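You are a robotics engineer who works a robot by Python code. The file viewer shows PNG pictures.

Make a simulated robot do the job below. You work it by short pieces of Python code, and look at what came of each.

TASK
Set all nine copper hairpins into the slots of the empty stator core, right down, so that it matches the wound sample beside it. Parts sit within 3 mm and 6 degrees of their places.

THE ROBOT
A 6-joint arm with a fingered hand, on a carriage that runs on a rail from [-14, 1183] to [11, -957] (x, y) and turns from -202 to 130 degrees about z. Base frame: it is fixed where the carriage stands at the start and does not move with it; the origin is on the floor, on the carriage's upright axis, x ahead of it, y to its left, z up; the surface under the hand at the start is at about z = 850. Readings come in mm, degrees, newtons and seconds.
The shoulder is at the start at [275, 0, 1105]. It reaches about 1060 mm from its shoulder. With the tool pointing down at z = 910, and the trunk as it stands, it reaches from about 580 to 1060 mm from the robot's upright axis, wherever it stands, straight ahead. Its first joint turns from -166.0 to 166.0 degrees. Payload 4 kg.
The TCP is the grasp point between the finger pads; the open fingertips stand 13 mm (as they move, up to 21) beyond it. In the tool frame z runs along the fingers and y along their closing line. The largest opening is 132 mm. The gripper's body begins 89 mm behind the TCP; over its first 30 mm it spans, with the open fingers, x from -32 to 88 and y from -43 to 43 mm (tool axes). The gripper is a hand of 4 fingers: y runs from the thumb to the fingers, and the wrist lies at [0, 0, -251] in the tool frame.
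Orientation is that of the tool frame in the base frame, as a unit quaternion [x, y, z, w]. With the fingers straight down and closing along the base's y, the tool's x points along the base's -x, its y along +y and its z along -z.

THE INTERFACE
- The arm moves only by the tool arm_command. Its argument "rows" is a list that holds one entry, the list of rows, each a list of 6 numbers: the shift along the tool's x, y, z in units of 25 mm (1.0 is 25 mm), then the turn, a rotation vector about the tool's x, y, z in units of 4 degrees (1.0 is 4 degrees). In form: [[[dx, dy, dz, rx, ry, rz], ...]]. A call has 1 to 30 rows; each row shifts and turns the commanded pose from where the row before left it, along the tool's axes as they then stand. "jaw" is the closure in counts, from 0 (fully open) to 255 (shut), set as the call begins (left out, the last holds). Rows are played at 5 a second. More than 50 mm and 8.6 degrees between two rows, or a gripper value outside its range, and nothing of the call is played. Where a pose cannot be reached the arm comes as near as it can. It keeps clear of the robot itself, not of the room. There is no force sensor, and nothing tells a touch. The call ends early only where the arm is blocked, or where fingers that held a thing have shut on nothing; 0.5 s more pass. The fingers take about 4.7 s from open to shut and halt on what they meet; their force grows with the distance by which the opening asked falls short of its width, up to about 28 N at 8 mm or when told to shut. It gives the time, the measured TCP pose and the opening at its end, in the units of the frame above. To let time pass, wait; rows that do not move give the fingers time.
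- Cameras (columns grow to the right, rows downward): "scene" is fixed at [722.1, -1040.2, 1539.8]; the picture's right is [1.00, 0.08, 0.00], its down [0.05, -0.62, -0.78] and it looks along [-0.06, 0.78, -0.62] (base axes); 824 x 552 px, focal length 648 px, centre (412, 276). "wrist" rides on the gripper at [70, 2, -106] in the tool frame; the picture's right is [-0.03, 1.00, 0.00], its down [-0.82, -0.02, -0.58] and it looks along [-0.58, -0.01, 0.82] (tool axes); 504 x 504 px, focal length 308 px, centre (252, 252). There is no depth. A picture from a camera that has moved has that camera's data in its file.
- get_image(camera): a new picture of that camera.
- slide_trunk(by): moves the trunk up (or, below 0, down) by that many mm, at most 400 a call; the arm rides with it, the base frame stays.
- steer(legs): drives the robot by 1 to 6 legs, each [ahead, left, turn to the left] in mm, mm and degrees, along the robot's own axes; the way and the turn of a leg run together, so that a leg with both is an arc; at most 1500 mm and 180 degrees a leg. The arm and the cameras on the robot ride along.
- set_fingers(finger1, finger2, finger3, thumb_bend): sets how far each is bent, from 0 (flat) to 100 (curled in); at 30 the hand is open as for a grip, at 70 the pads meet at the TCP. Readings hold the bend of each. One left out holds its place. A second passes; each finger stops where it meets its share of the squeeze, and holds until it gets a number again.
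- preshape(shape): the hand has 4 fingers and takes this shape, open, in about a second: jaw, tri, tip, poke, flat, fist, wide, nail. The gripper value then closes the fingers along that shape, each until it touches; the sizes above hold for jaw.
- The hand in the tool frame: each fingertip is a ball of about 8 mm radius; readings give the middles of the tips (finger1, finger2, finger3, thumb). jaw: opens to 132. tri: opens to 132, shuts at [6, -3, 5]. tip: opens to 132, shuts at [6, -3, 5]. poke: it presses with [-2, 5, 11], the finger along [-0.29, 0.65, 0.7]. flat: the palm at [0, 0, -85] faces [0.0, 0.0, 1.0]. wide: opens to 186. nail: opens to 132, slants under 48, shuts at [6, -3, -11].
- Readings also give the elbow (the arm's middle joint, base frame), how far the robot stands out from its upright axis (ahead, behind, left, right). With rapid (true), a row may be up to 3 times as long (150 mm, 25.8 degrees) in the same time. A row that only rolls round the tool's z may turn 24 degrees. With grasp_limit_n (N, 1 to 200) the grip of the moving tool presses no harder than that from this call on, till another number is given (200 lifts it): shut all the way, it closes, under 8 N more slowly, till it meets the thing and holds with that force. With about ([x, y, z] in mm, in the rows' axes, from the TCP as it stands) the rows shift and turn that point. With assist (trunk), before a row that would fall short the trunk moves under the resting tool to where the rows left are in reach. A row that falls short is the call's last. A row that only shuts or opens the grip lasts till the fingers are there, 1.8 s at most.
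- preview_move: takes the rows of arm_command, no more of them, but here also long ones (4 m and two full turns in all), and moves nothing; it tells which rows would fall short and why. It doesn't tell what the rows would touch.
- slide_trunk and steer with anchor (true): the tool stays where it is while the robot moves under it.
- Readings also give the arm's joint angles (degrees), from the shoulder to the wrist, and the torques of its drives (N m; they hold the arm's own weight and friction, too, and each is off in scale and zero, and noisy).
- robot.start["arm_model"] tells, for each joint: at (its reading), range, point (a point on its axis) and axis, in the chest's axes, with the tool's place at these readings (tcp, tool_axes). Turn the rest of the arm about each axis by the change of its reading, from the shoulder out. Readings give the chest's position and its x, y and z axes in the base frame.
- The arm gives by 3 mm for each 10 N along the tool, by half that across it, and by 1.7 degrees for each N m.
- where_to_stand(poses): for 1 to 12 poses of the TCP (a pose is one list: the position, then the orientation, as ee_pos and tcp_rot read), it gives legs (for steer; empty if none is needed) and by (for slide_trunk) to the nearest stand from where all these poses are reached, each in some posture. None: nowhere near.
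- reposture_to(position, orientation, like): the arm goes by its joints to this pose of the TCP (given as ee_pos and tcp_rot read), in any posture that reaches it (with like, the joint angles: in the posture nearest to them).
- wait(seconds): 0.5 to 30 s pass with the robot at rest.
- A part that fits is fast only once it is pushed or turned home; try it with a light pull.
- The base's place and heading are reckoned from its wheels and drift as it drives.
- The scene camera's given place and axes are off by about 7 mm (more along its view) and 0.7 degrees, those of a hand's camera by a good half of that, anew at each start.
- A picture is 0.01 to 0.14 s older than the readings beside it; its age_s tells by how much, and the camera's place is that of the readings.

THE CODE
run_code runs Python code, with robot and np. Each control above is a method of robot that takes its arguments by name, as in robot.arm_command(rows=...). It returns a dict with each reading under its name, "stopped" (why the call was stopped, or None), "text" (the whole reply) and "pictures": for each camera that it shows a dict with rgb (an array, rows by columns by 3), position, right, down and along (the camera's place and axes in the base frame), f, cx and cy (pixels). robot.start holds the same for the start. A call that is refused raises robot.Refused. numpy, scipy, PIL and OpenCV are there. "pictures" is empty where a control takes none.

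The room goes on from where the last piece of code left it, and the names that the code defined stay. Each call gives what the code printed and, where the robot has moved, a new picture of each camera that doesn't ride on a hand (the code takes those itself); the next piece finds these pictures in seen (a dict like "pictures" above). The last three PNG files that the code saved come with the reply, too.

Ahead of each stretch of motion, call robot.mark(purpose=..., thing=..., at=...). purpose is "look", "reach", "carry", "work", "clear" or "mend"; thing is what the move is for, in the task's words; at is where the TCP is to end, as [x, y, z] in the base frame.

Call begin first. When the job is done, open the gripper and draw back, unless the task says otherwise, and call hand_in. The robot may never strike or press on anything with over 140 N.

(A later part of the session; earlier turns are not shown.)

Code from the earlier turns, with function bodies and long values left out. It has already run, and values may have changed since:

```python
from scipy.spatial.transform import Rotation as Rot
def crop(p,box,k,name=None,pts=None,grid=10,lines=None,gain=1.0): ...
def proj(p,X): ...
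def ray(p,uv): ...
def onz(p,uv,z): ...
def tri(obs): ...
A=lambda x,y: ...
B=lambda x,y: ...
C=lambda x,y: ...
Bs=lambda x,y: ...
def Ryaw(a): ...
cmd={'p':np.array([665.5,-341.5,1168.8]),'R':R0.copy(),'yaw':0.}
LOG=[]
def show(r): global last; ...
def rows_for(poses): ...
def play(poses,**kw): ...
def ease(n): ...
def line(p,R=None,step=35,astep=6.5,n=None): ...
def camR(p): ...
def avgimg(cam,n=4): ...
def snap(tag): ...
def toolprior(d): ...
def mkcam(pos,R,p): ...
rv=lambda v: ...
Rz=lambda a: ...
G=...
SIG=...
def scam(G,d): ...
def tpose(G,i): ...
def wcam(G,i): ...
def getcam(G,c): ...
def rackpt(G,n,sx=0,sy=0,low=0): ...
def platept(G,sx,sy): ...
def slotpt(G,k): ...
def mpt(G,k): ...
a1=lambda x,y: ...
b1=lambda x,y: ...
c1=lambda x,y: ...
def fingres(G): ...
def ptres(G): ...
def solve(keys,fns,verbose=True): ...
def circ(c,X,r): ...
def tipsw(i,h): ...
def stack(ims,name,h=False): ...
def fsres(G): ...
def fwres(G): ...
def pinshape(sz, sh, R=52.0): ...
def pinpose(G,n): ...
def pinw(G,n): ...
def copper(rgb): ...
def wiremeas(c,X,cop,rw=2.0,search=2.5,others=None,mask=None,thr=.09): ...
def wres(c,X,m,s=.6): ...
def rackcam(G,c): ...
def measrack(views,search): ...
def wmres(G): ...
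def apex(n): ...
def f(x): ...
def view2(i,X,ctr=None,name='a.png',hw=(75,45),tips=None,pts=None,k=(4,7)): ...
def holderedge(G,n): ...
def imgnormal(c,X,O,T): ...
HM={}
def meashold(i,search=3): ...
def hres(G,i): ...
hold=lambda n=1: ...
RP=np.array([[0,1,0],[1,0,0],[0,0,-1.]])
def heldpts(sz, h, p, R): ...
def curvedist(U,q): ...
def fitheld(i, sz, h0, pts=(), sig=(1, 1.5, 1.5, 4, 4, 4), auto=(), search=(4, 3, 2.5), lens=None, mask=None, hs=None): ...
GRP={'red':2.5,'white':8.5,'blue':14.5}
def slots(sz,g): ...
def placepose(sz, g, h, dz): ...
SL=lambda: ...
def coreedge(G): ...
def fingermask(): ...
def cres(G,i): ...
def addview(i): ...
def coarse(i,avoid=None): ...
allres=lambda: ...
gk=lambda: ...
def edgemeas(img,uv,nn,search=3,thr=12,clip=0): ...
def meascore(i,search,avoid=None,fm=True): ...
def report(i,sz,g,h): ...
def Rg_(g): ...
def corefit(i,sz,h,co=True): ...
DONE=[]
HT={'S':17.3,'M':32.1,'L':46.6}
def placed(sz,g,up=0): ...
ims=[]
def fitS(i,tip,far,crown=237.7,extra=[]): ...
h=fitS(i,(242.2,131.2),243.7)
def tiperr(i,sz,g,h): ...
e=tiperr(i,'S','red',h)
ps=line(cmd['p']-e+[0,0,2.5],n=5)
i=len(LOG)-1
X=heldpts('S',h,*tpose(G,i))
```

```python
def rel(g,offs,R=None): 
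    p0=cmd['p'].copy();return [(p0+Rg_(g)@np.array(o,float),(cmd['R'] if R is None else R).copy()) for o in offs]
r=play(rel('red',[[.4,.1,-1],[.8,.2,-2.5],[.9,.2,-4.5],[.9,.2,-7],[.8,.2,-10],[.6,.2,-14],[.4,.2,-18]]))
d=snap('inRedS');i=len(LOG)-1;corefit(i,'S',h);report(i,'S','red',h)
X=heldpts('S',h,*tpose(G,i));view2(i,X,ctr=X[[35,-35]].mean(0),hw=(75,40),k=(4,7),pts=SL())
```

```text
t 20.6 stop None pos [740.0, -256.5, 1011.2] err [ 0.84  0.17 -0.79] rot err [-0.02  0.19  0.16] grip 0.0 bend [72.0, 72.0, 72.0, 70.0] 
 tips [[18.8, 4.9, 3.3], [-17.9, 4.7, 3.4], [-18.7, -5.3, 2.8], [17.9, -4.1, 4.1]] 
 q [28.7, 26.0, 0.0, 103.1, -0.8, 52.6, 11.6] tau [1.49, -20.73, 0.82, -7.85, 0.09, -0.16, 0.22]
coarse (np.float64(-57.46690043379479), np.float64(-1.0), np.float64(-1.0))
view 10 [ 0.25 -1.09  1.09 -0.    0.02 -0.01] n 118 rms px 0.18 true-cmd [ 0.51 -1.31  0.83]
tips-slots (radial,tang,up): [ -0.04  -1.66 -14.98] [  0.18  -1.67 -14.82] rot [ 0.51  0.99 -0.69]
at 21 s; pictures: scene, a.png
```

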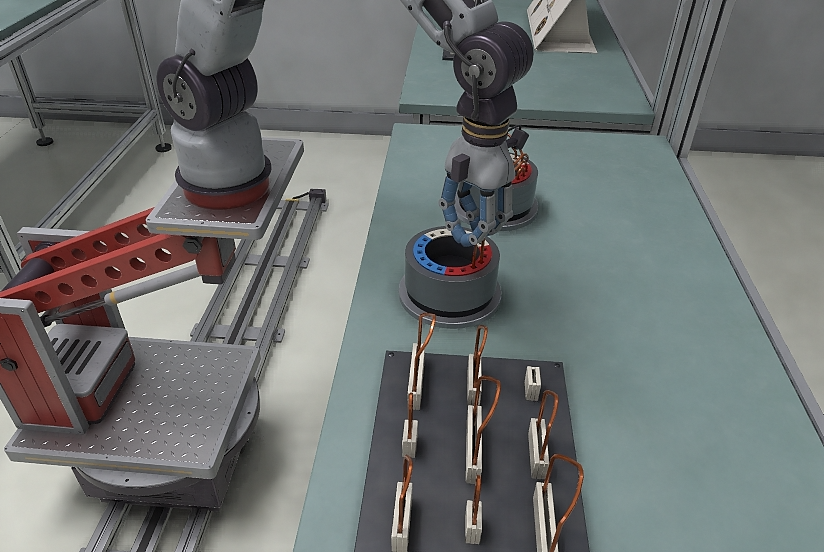

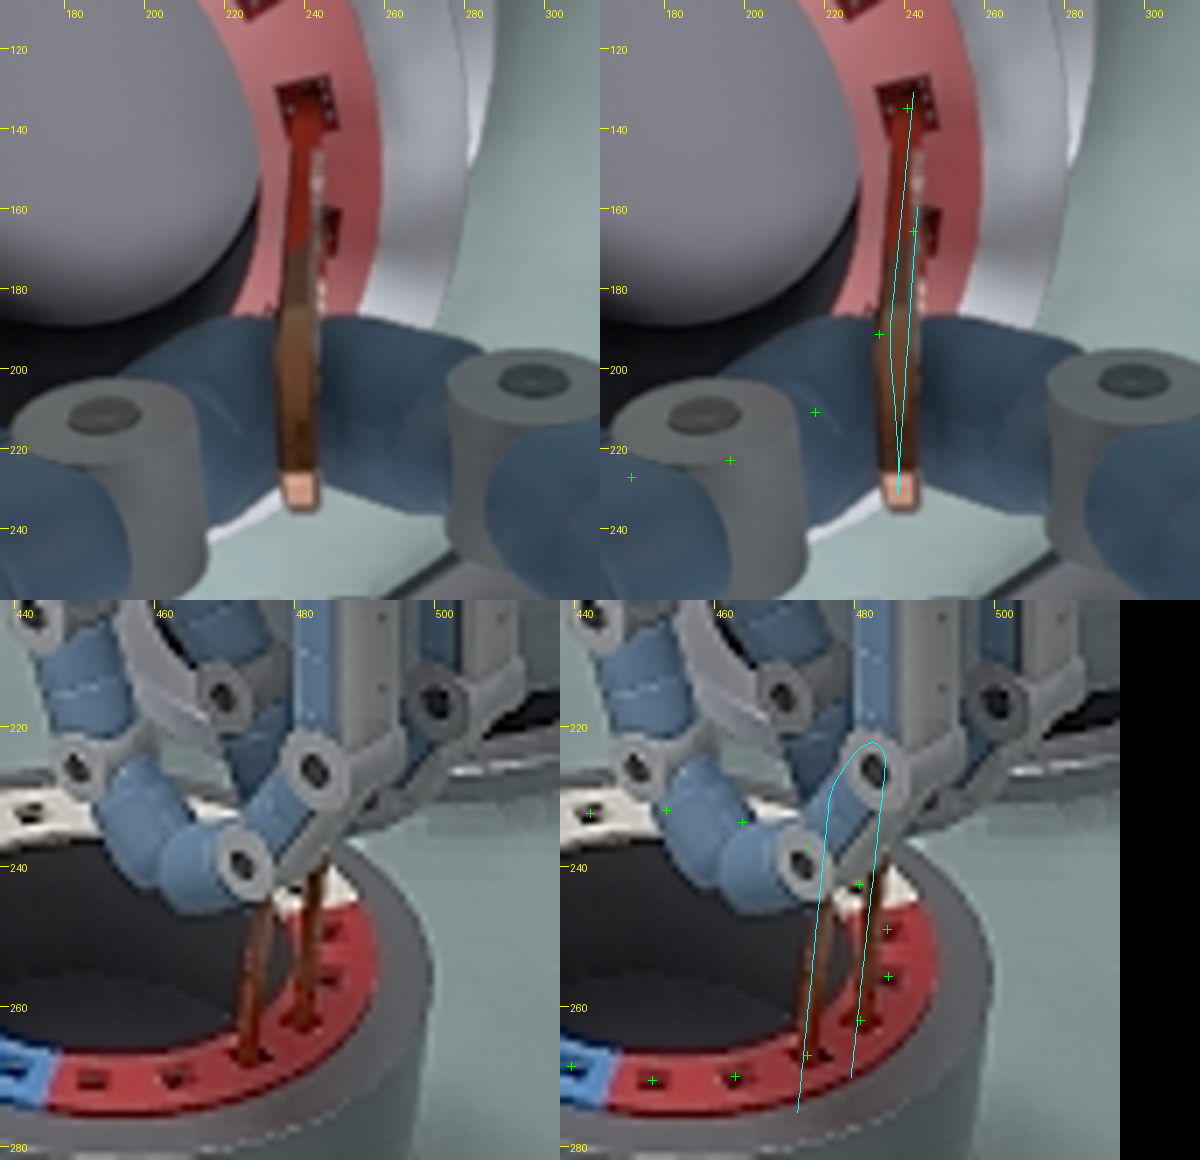

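```python
def crownpt(g,hgt): return slotpt(G,GRP[g])+[0,0,hgt]
def Rtool(g): return Rg_(g)@RP.T
R=Rtool('red');p=crownpt('red',21.5)-R@h[:3]-[.8,-.6,.7];print(p-cmd['p'])
r=play(line(p,R,n=8))
d=snap('downRedS');i=len(LOG)-1;corefit(i,'S',h);report(i,'S','red',h)
X=heldpts('S',h,*tpose(G,i));view2(i,X,ctr=X[[50,-50]].mean(0),hw=(75,40),k=(4,7),pts=SL())
```

```text
[  0.31   2.2  -57.7 ]
t 22.7 stop None pos [739.5, -254.2, 954.4] err [0.03 0.28 0.11] rot err [-0.05 -0.15  0.17] grip 0.0 bend [71.0, 72.0, 72.0, 70.0] 
 tips [[18.0, 5.5, 4.0], [-17.2, 4.8, 3.7], [-18.0, -4.6, 3.9], [17.6, -4.1, 5.6]] 
 q [28.7, 29.7, 0.0, 107.6, 0.0, 42.6, 10.5] tau [1.88, -20.76, 0.83, -7.43, 0.18, -0.13, 0.15]
coarse (np.float64(-39.15181148592763), np.float64(-1.0), np.float64(0.0))
view 11 [ 0.44 -0.04 -0.11 -0.05  0.01  0.01] n 83 rms px 0.24 true-cmd [ 0.36 -0.11  0.52]
tips-slots (radial,tang,up): [  0.63   2.52 -72.8 ] [  0.67   2.5  -72.34] rot [ 1.47 -0.82 -0.15]
at 23 s; pictures: scene, a.png
```

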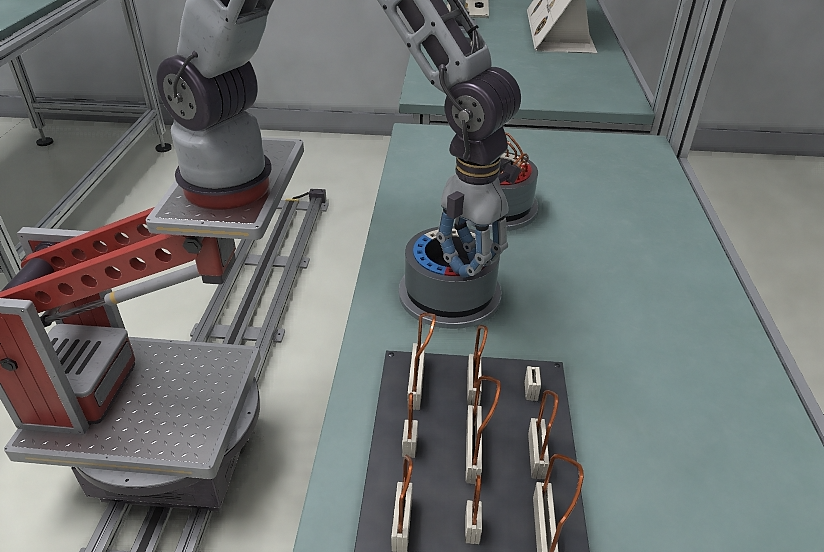

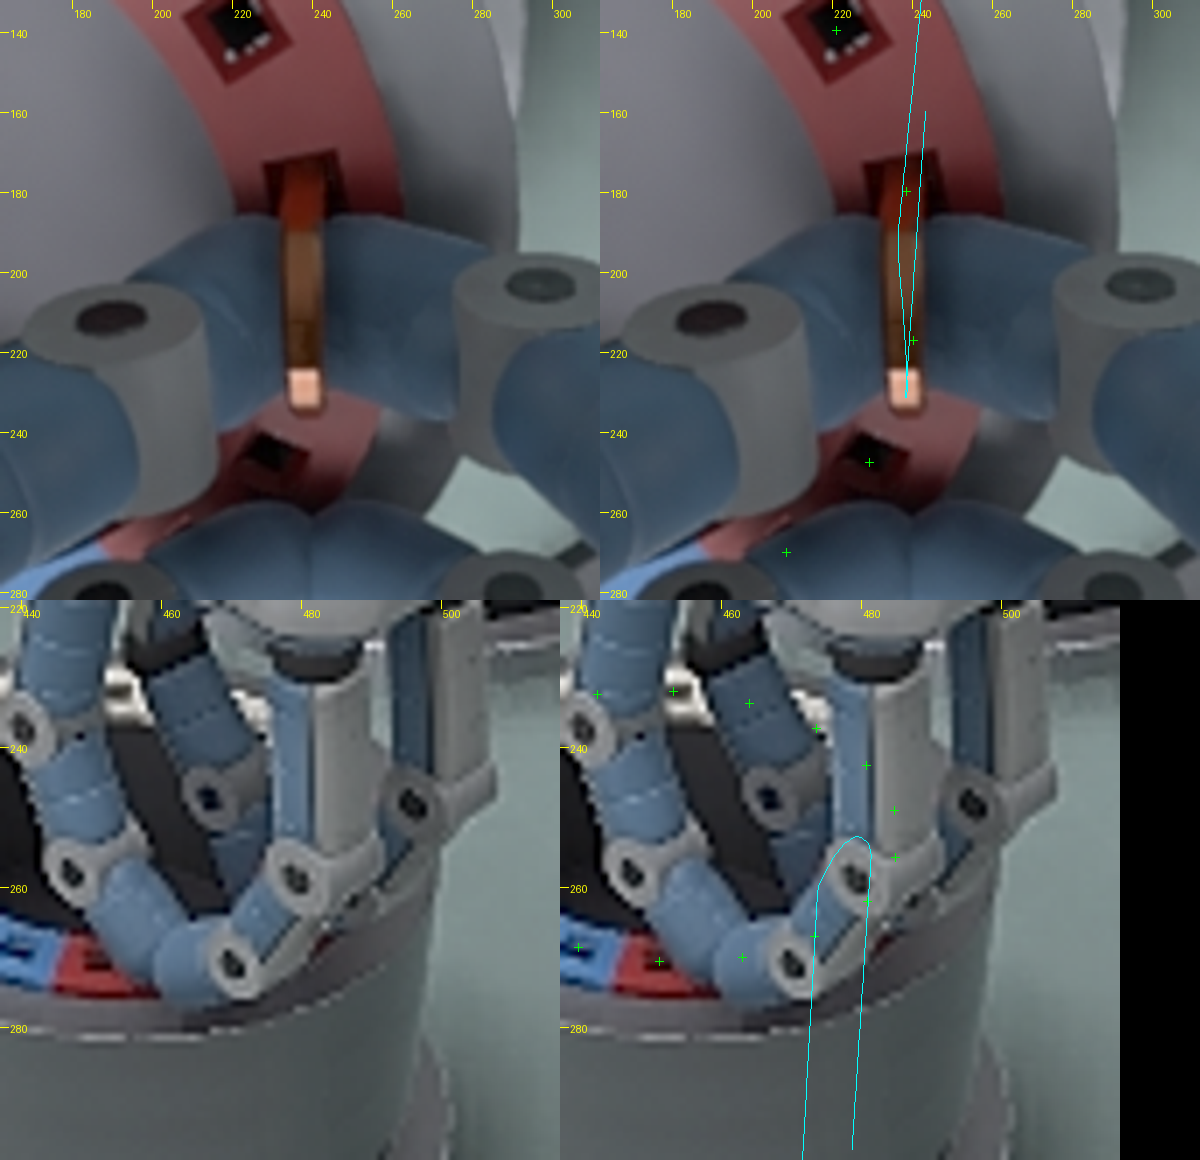

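```python
robot.mark(purpose='clear',thing='small copper hairpin',at=(cmd['p']+[0,0,2]).tolist())
r=play(rel('red',[[0,0,.5],[0,0,1.2],[0,0,2]]),jaw=222)
d=snap('relRedS');i=len(LOG)-1;corefit(i,'S',h)
X=placed('S','red');view2(i,X,hw=(75,40),k=(4,7),pts=SL())
```

```text
t 24.3 stop None pos [741.7, -254.3, 956.8] err [2.23 0.18 0.51] rot err [-0.1  -0.05  0.17] grip 16.3 bend [65.0, 65.0, 65.0, 65.0] 
 tips [[18.0, 16.4, 4.3], [-17.9, 17.1, 4.6], [-17.7, -16.0, 4.6], [17.8, -15.4, 4.3]] 
 q [28.6, 29.5, 0.0, 107.3, 0.0, 43.0, 10.6] tau [1.86, -21.59, 0.99, -7.09, 0.2, -0.14, 0.17]
coarse (np.float64(-40.62372798058745), np.float64(-1.5), np.float64(-1.0))
view 12 [-0.   -0.54  0.23 -0.02 -0.01 -0.01] n 83 rms px 0.23 true-cmd [ 1.45 -0.24  0.64]
at 24 s; pictures: scene, a.png
```

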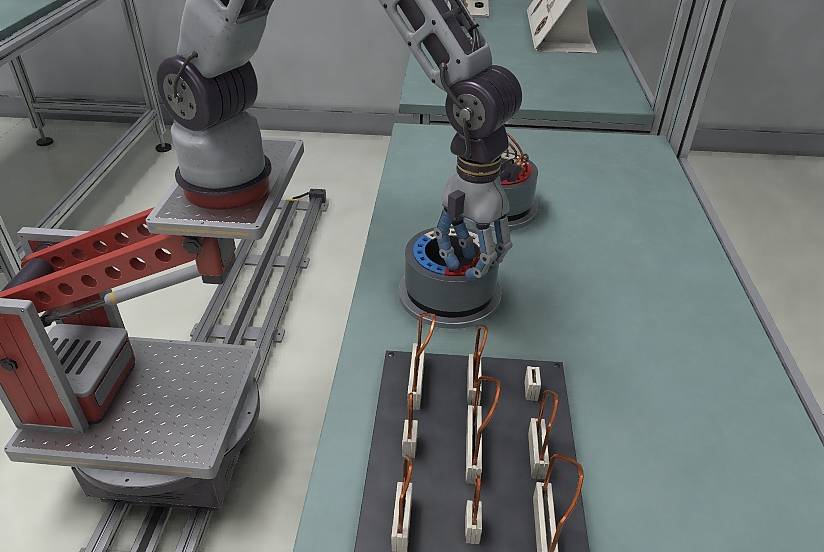

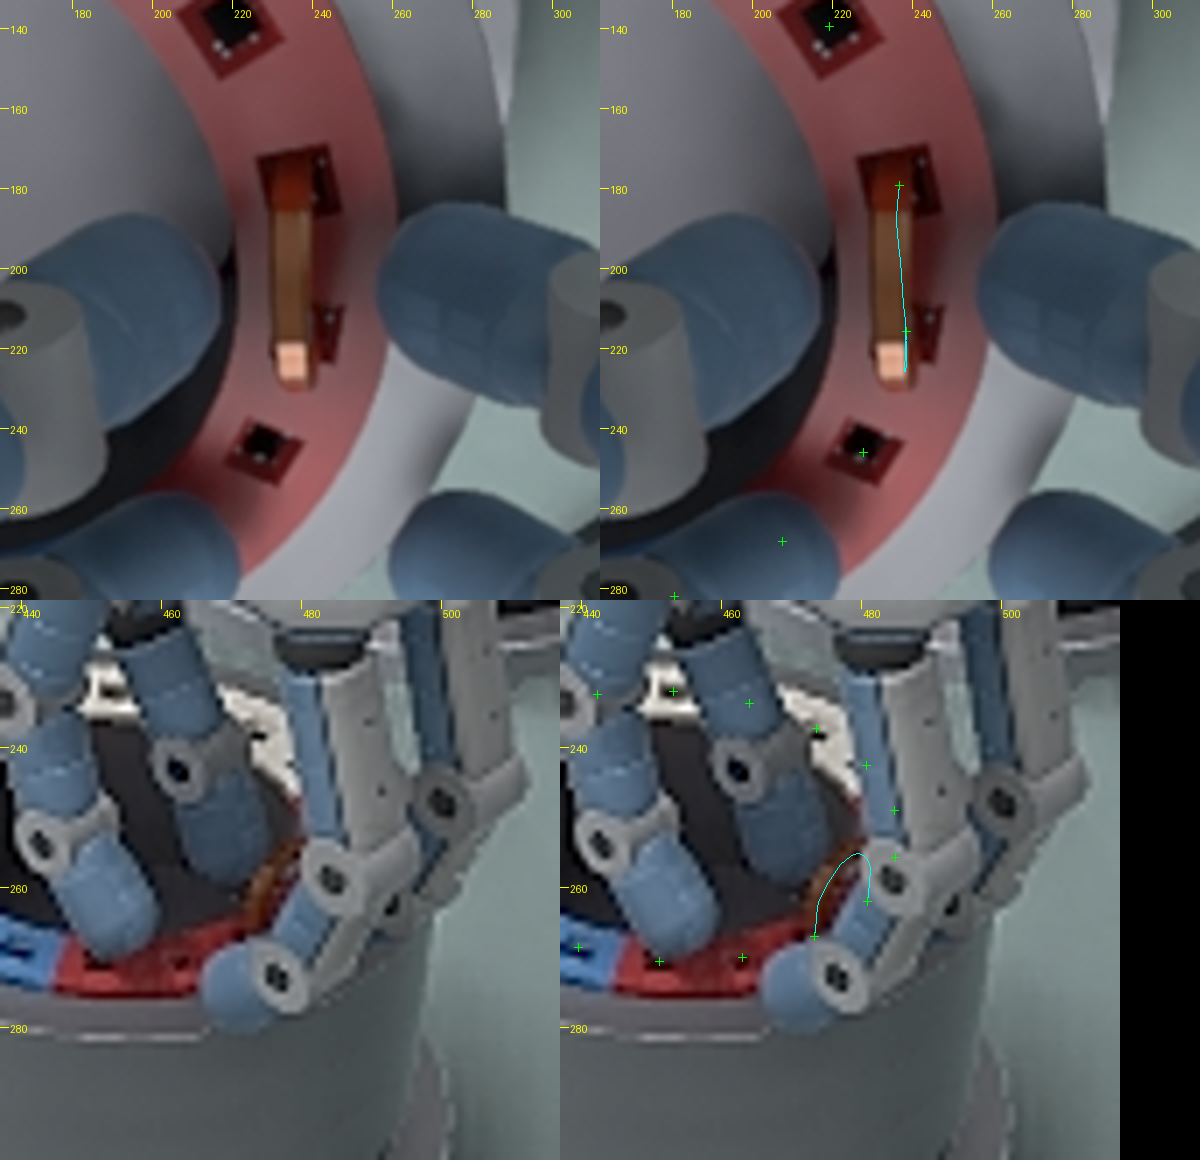

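```python
DONE.append(('S','red'))
_ps=pinshape
def pinshape(sz,sh,R=52.):
    X=_ps(sz,sh,R)
    if sz=='S':X[:,0]=0
    return X
def yawof(R,near):
    a=np.degrees(np.arctan2(R[1,1],R[0,1]))-90;return a+360*np.round((near-a)/360)
def path(wps,R1,yaw1,vmax=42,acc=14,wmax=8,rad=25,turn=(0,1),vend=None):
    # smooth path through waypoints; the turn runs between the given waypoint indices
    P=np.array([cmd['p']]+[np.array(w,float) for w in wps]);L=np.r_[0,np.cumsum(np.linalg.norm(np.diff(P,axis=0),axis=1))]
    pts=[P[0]];par=[0]
    for k in range(1,len(P)-1):
        r_=min(rad,(L[k]-L[k-1])*(.7 if k==1 else .5),(L[k+1]-L[k])*.5);a=P[k]+(P[k-1]-P[k])/(L[k]-L[k-1])*r_;b=P[k]+(P[k+1]-P[k])/(L[k+1]-L[k])*r_
        for t in np.linspace(0,1,15):pts.append((1-t)**2*a+2*t*(1-t)*P[k]+t*t*b);par.append(L[k]-r_+2*r_*t)
    pts.append(P[-1]);par.append(L[-1]);pts=np.array(pts)
    s=np.linspace(0,L[-1],1500);Q=np.stack([np.interp(s,par,pts[:,j]) for j in range(3)],1)
    y0=yawof(cmd['R'],-130);y1=yawof(R1,yaw1)
    s0=max(0,L[turn[0]]-rad*.6);s1=min(L[-1],L[turn[1]]+rad*.6);u=np.clip((s-s0)/(s1-s0),0,1);u=.6*u+.4*(3*u*u-2*u**3)
    dy=np.abs(np.gradient(u,s)*(y1-y0))+1e-9;v=np.minimum(vmax,wmax/dy);v[0]=v[-1]=.5;ds=s[1]
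    for k in range(1,len(s)):v[k]=min(v[k],np.sqrt(v[k-1]**2+2*acc*ds))
    for k in range(len(s)-2,-1,-1):v[k]=min(v[k],np.sqrt(v[k+1]**2+2*(vend or acc)*ds))
    T=np.r_[0,np.cumsum(2*ds/(v[1:]+v[:-1]))];n=int(np.ceil(T[-1]))
    t0=Rot.from_matrix(Ryaw(y0).T@cmd['R']).as_rotvec(degrees=True);t1=Rot.from_matrix(Ryaw(y1).T@R1).as_rotvec(degrees=True)
    out=[]
    for t in np.arange(1,n+1)/n*T[-1]:
        uu=np.interp(t,T,u);out.append((np.array([np.interp(t,T,Q[:,j]) for j in range(3)]),Ryaw(y0+(y1-y0)*uu)@rv(t0+(t1-t0)*uu)))
    return out
def run(ps,**kw):
    for k in range(0,len(ps),30):
        r=play(ps[k:k+30],**kw)
        if r['stopped']:raise RuntimeError(r['text'])
    return r
def rackfit(i):
    addview(i);SIG['v%d'%i]=np.array([1.2,1.2,1.,.15,.15,.15])
    for sr in (4,2.5):meashold(i,sr);solve(['v%d'%i],[lambda H:hres(H,i)],False)
    print('view',i,G['v%d'%i],'n',sum(len(m) for n,m in HM[i]),'true-cmd',tpose(G,i)[0]-LOG[i]['cp'])
def Rpick(): return Rz(G['rack'][3])@RP.T
def gopick(n,hp,name,zc=1022,jaw=None,R=None):
    R=Rpick() if R is None else R;tg=apex(n)-R@np.array(hp,float)
    ps=path([np.r_[cmd['p'][:2],zc],np.r_[tg[:2],zc],tg],R,-90,turn=(1,2))
    t=robot.preview_move(rows=[rows_for(ps[:30])])['text'];print(len(ps),t[:60]);assert t.startswith('every')
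    robot.mark(purpose='reach',thing=name,at=tg.tolist())
    r=run(ps,**({} if jaw is None else {'jaw':jaw}))
    snap('at'+n);i=len(LOG)-1;rackfit(i);p,R=tpose(G,i);print('apex in tool',R.T@(apex(n)-p))
    view2(i,pinw(G,n),ctr=apex(n)-[0,0,15],tips=8+r['grip_width']/2);return i
def corecheck(i,name='b.png'):
    c=scam(G,LOG[i]);box=(405,200,502,285)
    stack([crop(c,box,7,gain=1.2),crop(c,box,7,gain=1.2,lines=[proj(c,placed(s,g)) for s,g in DONE])],name,True)
i=gopick('S2',[18,0.3,-6.3],'small copper hairpin');corecheck(i)
```

```text
14 every row is in reach
fingertips at the last pose, as now be
t 27.5 stop None pos [674.8, -545.3, 947.2] err [-0.95  1.68 -0.82] rot err [ 0.24 -0.08 -0.12] grip 16.3 bend [65.0, 65.0, 65.0, 65.0] 
 tips [[18.0, 16.4, 4.3], [-17.9, 17.1, 4.6], [-17.7, -16.0, 4.6], [17.8, -15.4, 4.3]] 
 q [53.8, 47.0, 0.0, 75.2, 0.3, 57.8, -54.4] tau [1.43, -28.31, 0.94, -8.36, 0.08, -0.2, 0.2]
view 13 [ 0.46 -0.41  0.61  0.03 -0.02  0.01] n 63 true-cmd [-0.95  1.28 -0.16]
apex in tool [16.74  1.22 -6.38]
at 28 s; pictures: scene, a.png, b.png
```

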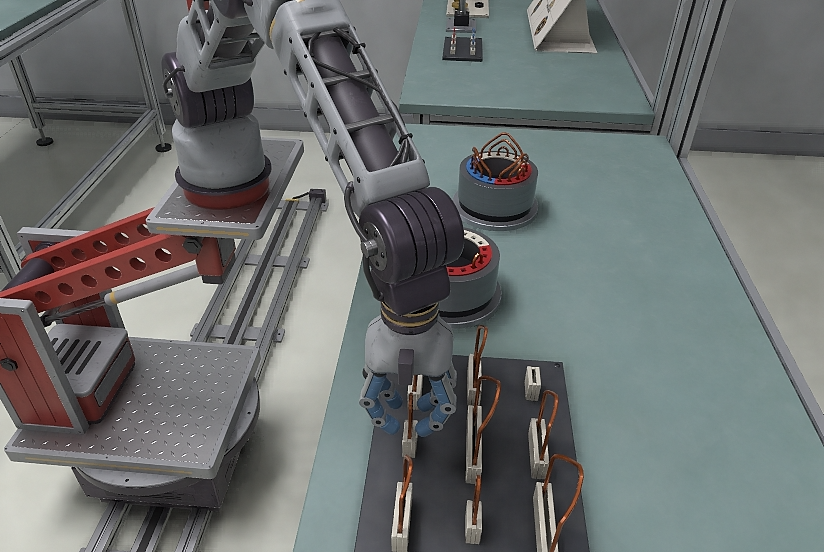

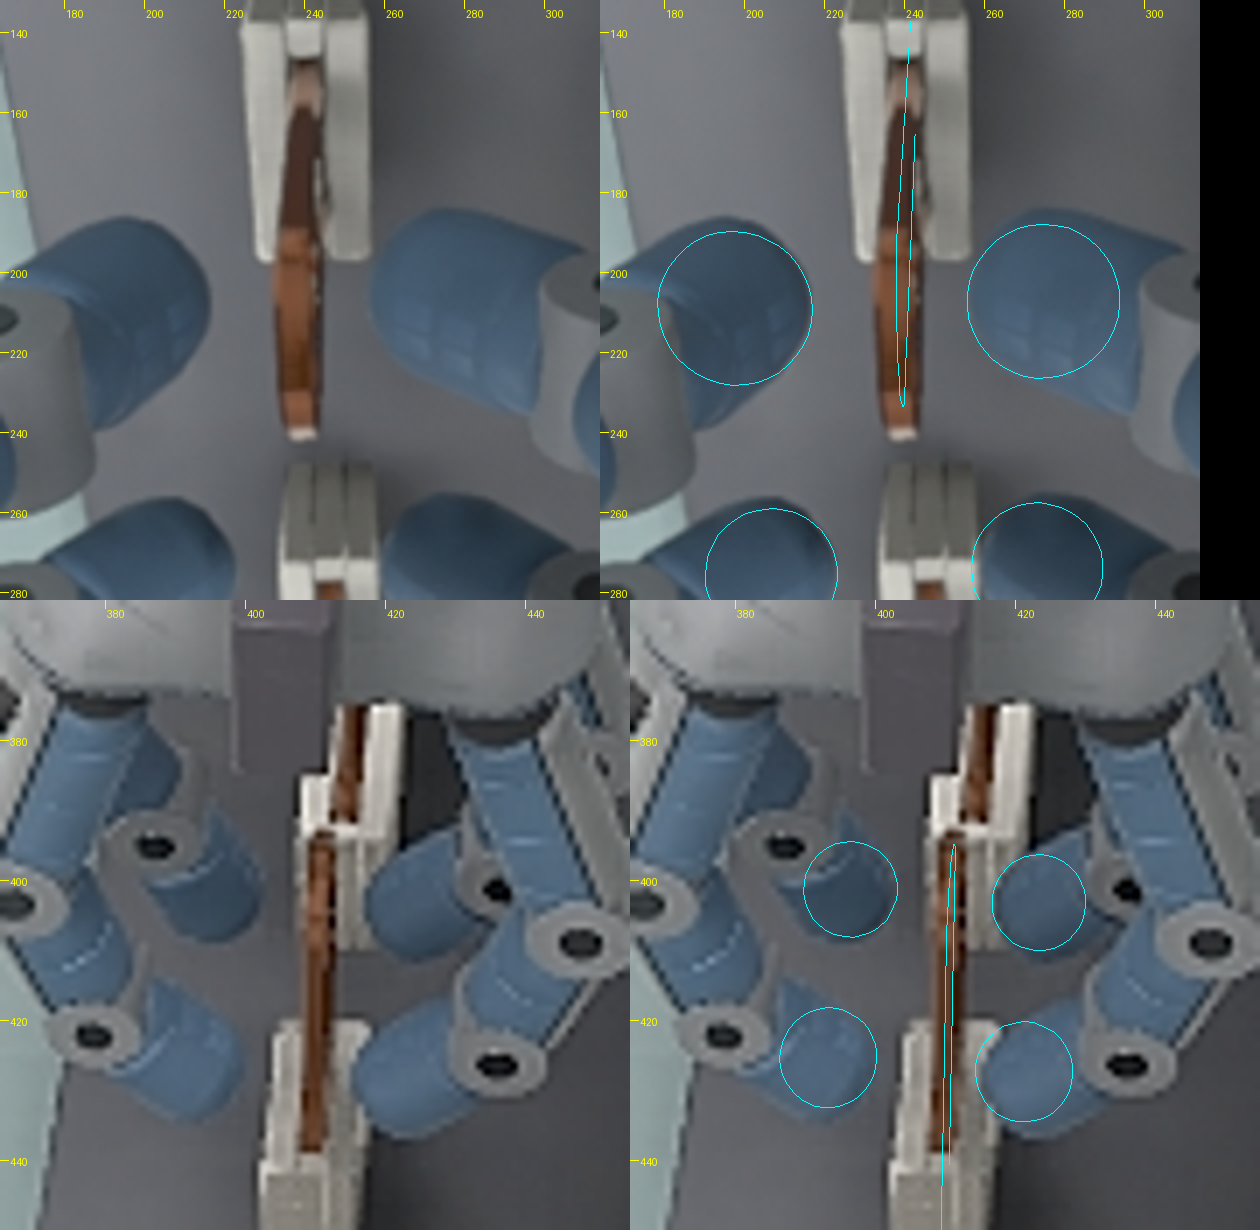

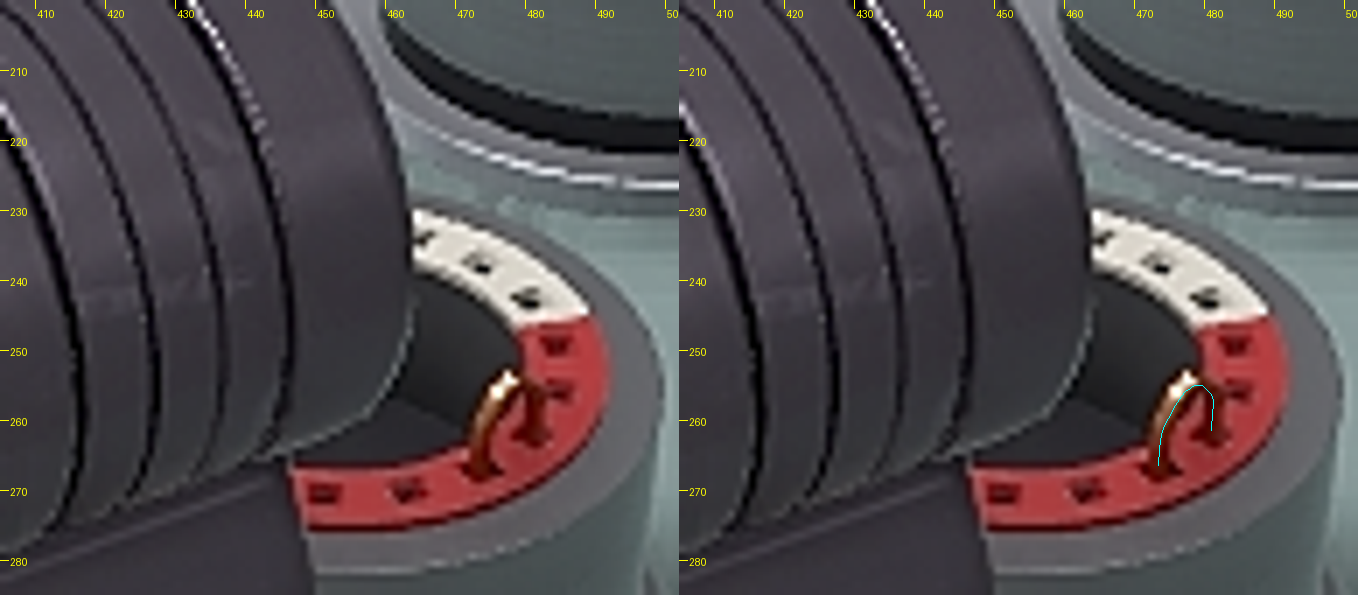

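```python
YAW={'red':-130,'white':-10,'blue':-250}
def grip(i,n,hp,**kw):
    p,R=tpose(G,i);e=apex(n)-(p+R@np.array(hp,float))
    ps=line(cmd['p']+e,n=1);r=play(ps*5,jaw=255,**kw);return r
def hoverpos(sz,g,h,dz,R):
    X=heldpts(sz,h,np.zeros(3),R);s=slots(sz,g);return (s[0]+s[1])/2+[0,0,dz]-(X[0]+X[-1])/2
def carry(sz,g,h,zc,name,dz=5,R=None,off=(0,0,0),settle=3):
    R=Rtool(g) if R is None else R;tg=hoverpos(sz,g,h,dz,R)-np.array(off)
    ps=path([np.r_[cmd['p'][:2],zc],np.r_[tg[:2],zc],tg],R,YAW[g],turn=(1,2),vmax=32,acc=6,vend=2.5,wmax=7.5,rad=25)
    ps+=[ps[-1]]*settle
    t=robot.preview_move(rows=[rows_for(ps[1::2])])['text'];print(len(ps),t[:21]);assert t.startswith('every')
    robot.mark(purpose='carry',thing=name,at=(crownpt(g,HT[sz]+3)-Rtool(g)@h[:3]).tolist())
    return ps
hS=np.array([17.8,1.0,-6.65,0.3,0.6,0])
grip(i,'S2',[18,.5,-6.3])
ps=carry('S','blue',hS,1092,'small copper hairpin');print(np.array([p for p,R in ps]))
d=snap('gripS2');i=len(LOG)-1;view2(i,pinw(G,'S2'),ctr=apex('S2')-[0,0,15])
```

```text
t 29.0 stop None pos [677.5, -546.8, 946.7] err [ 1.02  1.43 -1.4 ] rot err [ 0.08 -0.08 -0.12] grip 0.0 bend [70.0, 70.0, 71.0, 70.0] 
 tips [[18.2, 6.8, 5.4], [-18.1, 8.0, 4.2], [-18.5, -5.0, 4.9], [18.1, -5.8, 6.2]] 
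 q [53.8, 47.2, 0.0, 74.7, 0.3, 58.1, -54.3] tau [1.58, -28.17, 0.92, -8.52, 0.09, -0.13, 0.18]
38 every row is in reach
[[ 676.48 -548.23  951.54]
 [ 676.48 -548.23  960.84]
 [ 676.48 -548.23  976.03]
 [ 676.48 -548.23  997.09]
 [ 676.48 -548.23 1024.02]
 [ 676.48 -548.23 1052.45]
 [ 676.41 -546.91 1077.1 ]
 [ 675.82 -536.01 1089.72]
 [ 674.81 -517.24 1092.  ]
 [ 673.79 -498.35 1092.  ]
 [ 672.85 -480.95 1092.  ]
 [ 671.96 -464.56 1092.  ]
 [ 671.11 -448.9  1092.  ]
 [ 670.3  -433.77 1092.  ]
 [ 669.5  -419.02 1092.  ]
 [ 668.72 -404.52 1092.  ]
 [ 667.94 -390.19 1092.  ]
 [ 667.17 -375.93 1092.  ]
 [ 666.4  -361.65 1092.  ]
 [ 665.62 -347.26 1092.  ]
 [ 664.83 -332.67 1092.  ]
 [ 664.03 -317.78 1092.  ]
 [ 663.2  -302.45 1092.  ]
 [ 662.34 -286.52 1092.  ]
 [ 661.43 -269.76 1092.  ]
 [ 660.46 -251.81 1092.  ]
 [ 659.41 -232.26 1091.92]
 [ 658.63 -217.82 1087.52]
 [ 658.26 -211.08 1077.86]
 [ 658.18 -209.5  1065.48]
 [ 658.18 -209.5  1053.97]
 [ 658.18 -209.5  1044.91]
 [ 658.18 -209.5  1038.29]
 [ 658.18 -209.5  1034.13]
 [ 658.18 -209.5  1032.4 ]
 [ 658.18 -209.5  1032.4 ]
 [ 658.18 -209.5  1032.4 ]
 [ 658.18 -209.5  1032.4 ]]
at 30 s; pictures: scene, a.png
```

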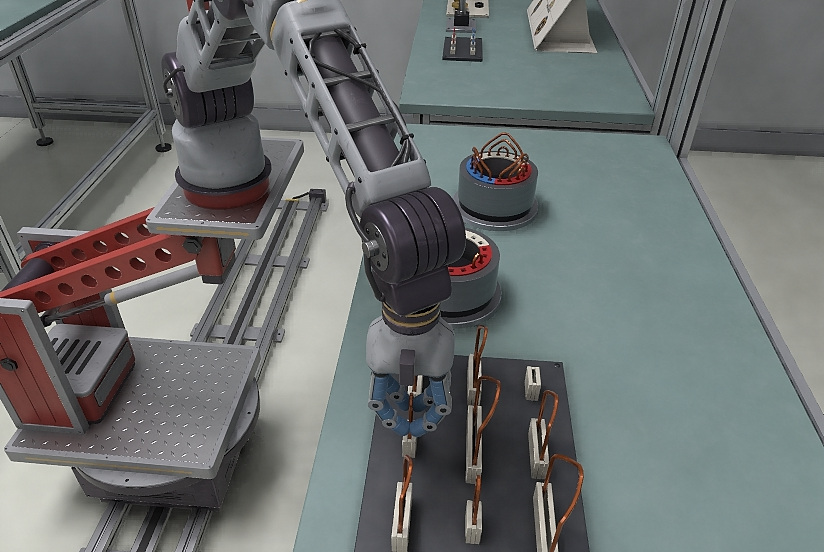

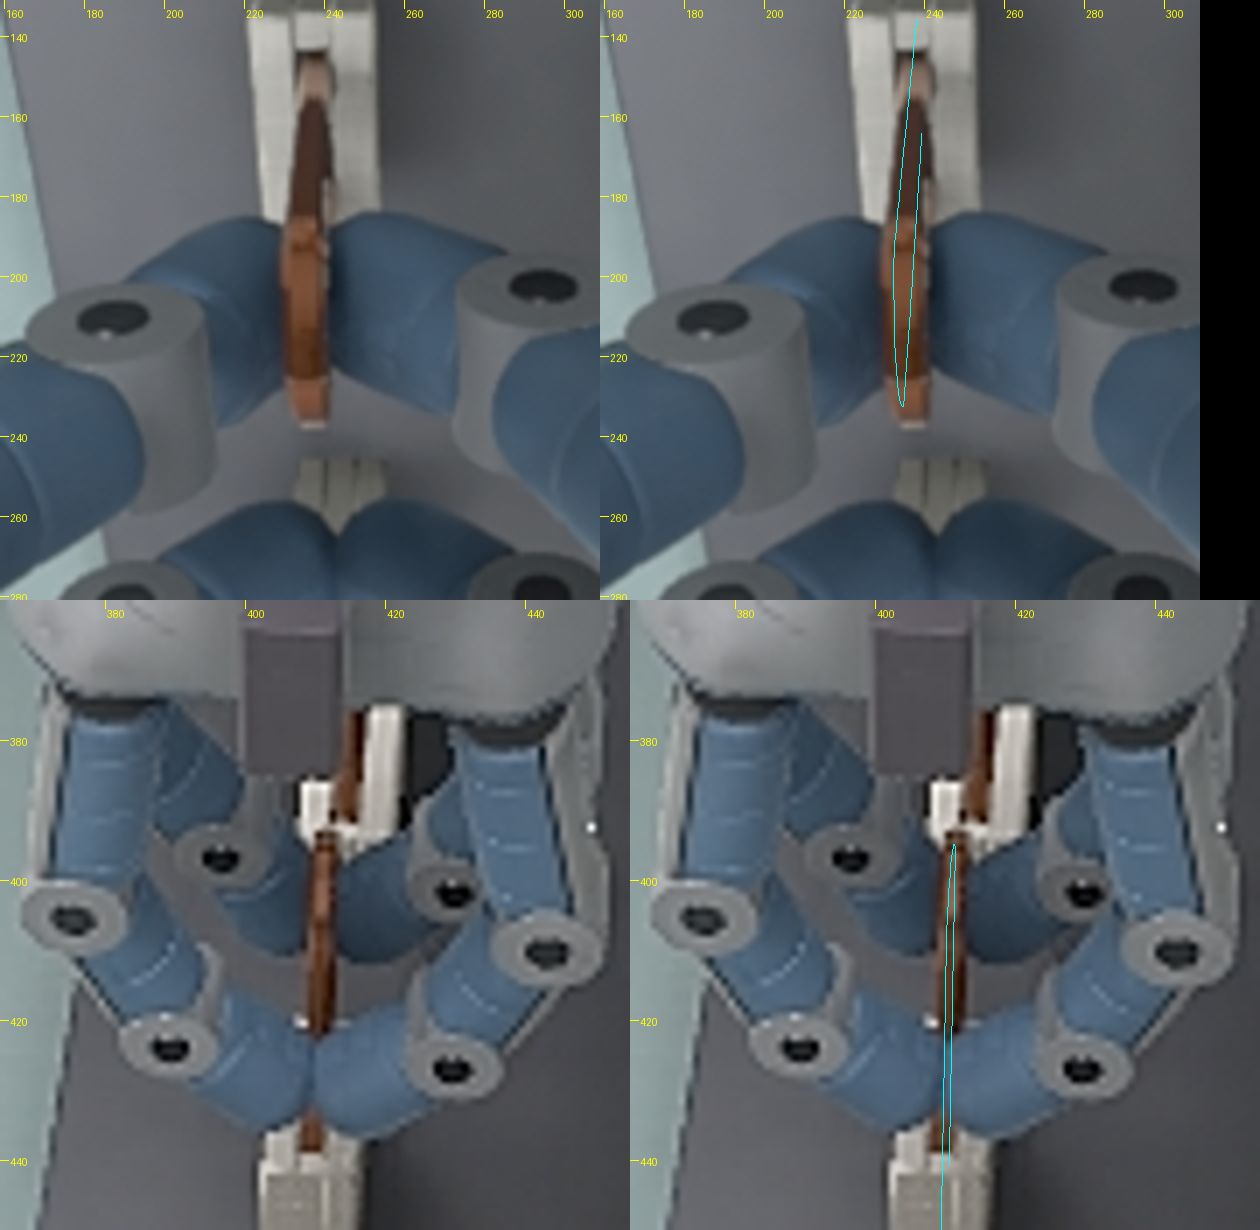

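```python
def carry(sz,g,h,zc,name,dz=5,R=None,off=(0,0,0),settle=2,lift=55):
    R=Rtool(g) if R is None else R;tg=hoverpos(sz,g,h,dz,R)-np.array(off)
    wp=[np.r_[cmd['p'][:2],zc],np.r_[tg[:2],zc],tg]
    if lift:wp=[cmd['p']+[0,0,lift]]+wp
    ps=path(wp,R,YAW[g],turn=(1 if lift else 0,len(wp)-1),vmax=34,acc=7,vend=3,wmax=8.3,rad=25)
    ps+=[ps[-1]]*max(0,min(settle,30-len(ps)))
    t=robot.preview_move(rows=[rows_for(ps[1::2])])['text'];print(len(ps),t[:21]);assert t.startswith('every') and len(ps)<=30
    robot.mark(purpose='carry',thing=name,at=(crownpt(g,HT[sz]+3)-Rtool(g)@h[:3]).tolist())
    return ps
ps=carry('S','blue',hS,1092,'small copper hairpin')
r=run(ps)
def hoverlook(sz,g,h,tag):
    d=snap(tag);i=len(LOG)-1;corefit(i,sz,h);report(i,sz,g,h)
    X=heldpts(sz,h,*tpose(G,i));view2(i,X,ctr=X[[35,-35]].mean(0),hw=(62,38),k=(5,8),pts=SL());return i
i=hoverlook('S','blue',hS,'hovBlueS')
c=wcam(G,i);crop(c,(0,0,504,504),2,'b.png',pts=proj(c,SL()),grid=50)
```

```text
30 every row is in reach
t 35.8 stop None pos [658.1, -208.4, 1032.6] err [-0.08  1.1   0.2 ] rot err [ 0.07  0.09 -0.04] grip 0.0 bend [73.0, 71.0, 72.0, 71.0] 
 tips [[18.0, 1.5, 3.1], [-18.0, 5.9, 3.8], [-17.8, -2.8, 3.7], [18.4, -1.0, 3.2]] 
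 q [28.6, 13.0, 0.0, 119.7, 0.1, 47.4, 130.7] tau [1.39, -15.02, 0.98, -7.65, 0.05, -0.24, 0.26]
coarse (np.float64(-45.33103161160092), np.float64(0.5), np.float64(-1.5))
view 15 [-0.21 -1.61  0.96  0.03  0.01  0.01] n 119 rms px 0.21 true-cmd [ 0.34 -0.26  1.33]
tips-slots (radial,tang,up): [-0.12  0.14  6.21] [-0.11  0.13  6.35] rot [ 0.45  0.23 -0.02]
at 36 s; pictures: scene, a.png, b.png
```

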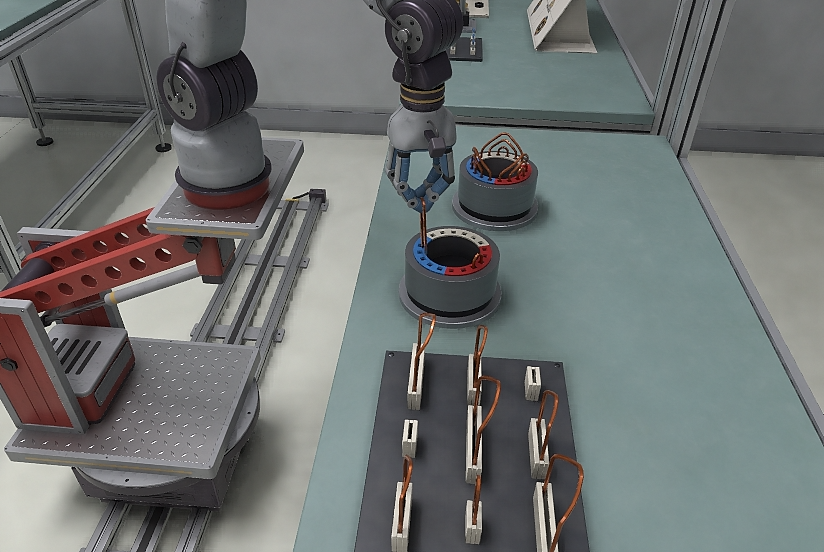

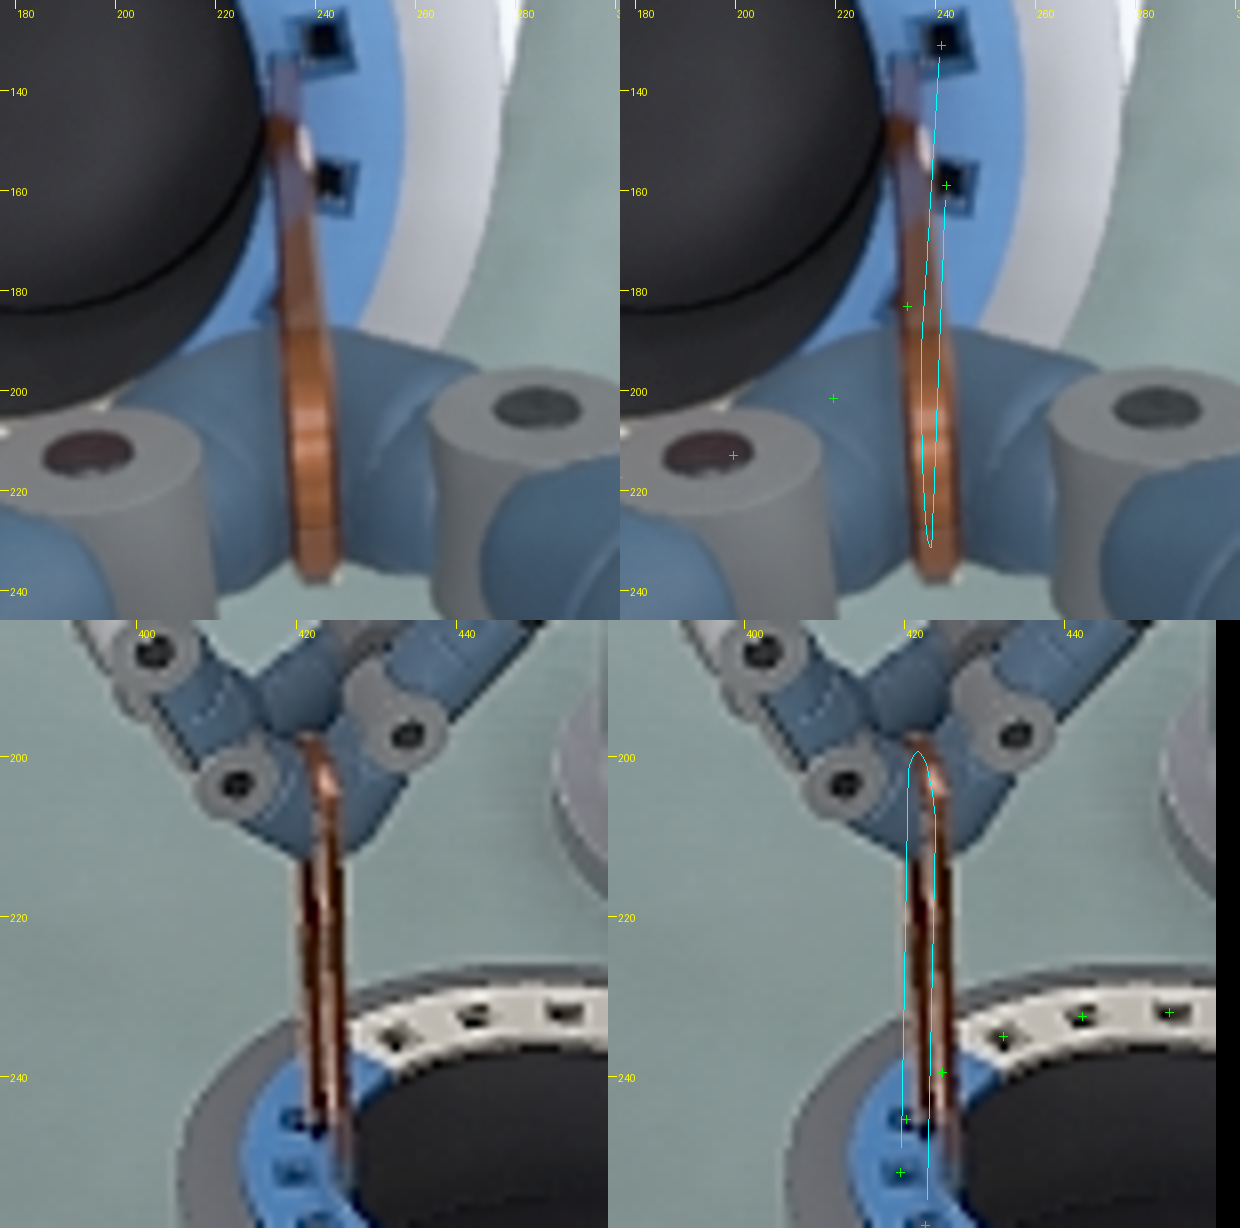

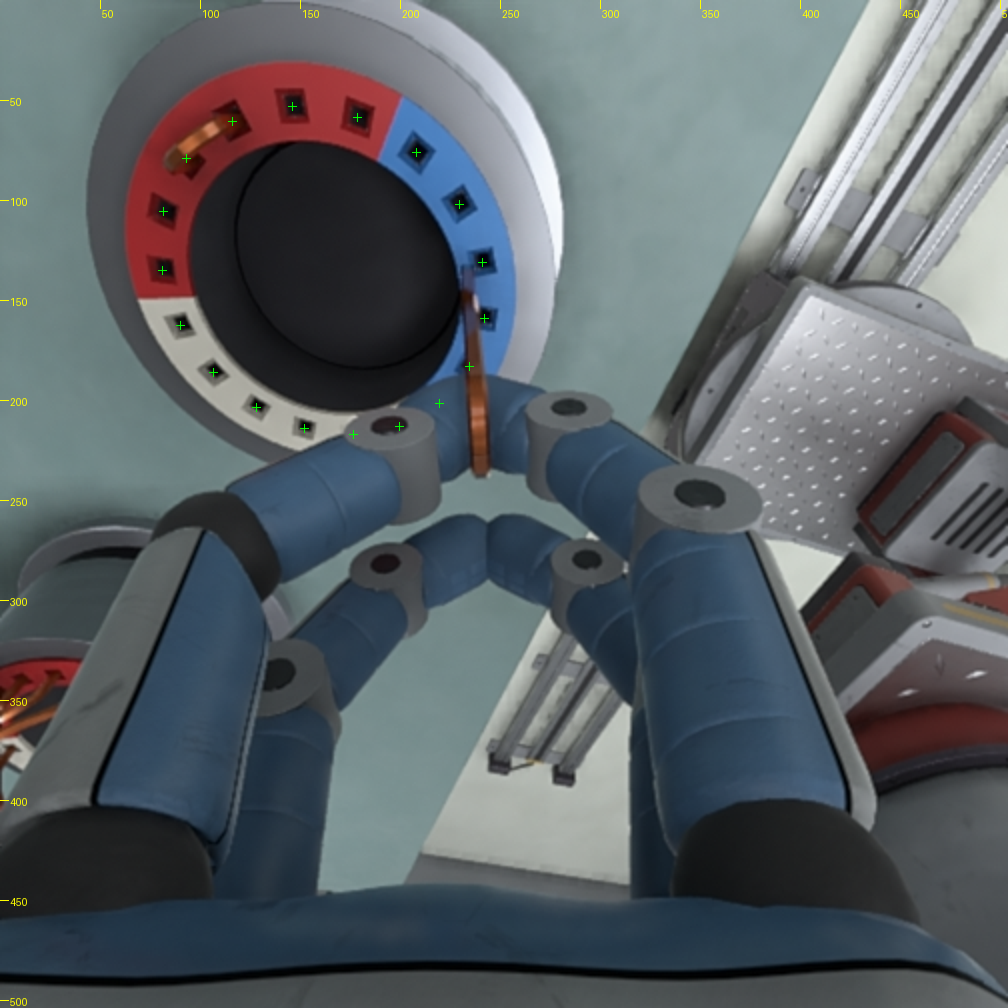

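```python
r=robot.wait(seconds=1.25);show(r)
def zoomS(i,name='b.png',sbox=None):
    cw=wcam(G,i);cs=scam(G,LOG[i]);u=proj(cs,tpose(G,i)[0]+tpose(G,i)[1]@[18,0,45]).astype(int)
    stack([crop(cw,(220,120,265,245),9,gain=1.3,grid=5),crop(cs,(u[0]-22,u[1]-40,u[0]+22,u[1]+40),14,gain=1.3,grid=5)],name,True)
d=snap('hovBlueS2');i=len(LOG)-1;corefit(i,'S',hS);zoomS(i)
```

```text
t 37.0 stop None pos [658.1, -208.4, 1032.5] err [-0.08  1.1   0.1 ] rot err [0.16 0.03 0.03] grip 0.0 bend [73.0, 71.0, 72.0, 71.0] 
 tips [[18.0, 1.5, 3.1], [-18.0, 5.9, 3.8], [-17.8, -2.8, 3.7], [18.4, -1.0, 3.2]] 
 q [28.6, 13.0, 0.0, 119.8, 0.1, 47.4, 130.7] tau [1.73, -15.61, 1.0, -7.86, 0.04, -0.19, 0.18]
coarse (np.float64(-45.462951145429166), np.float64(1.0), np.float64(-1.5))
view 16 [-0.07 -1.62  0.49  0.01  0.01 -0.01] n 117 rms px 0.18 true-cmd [ 0.5  -0.2   0.77]
at 37 s; pictures: scene, b.png
```

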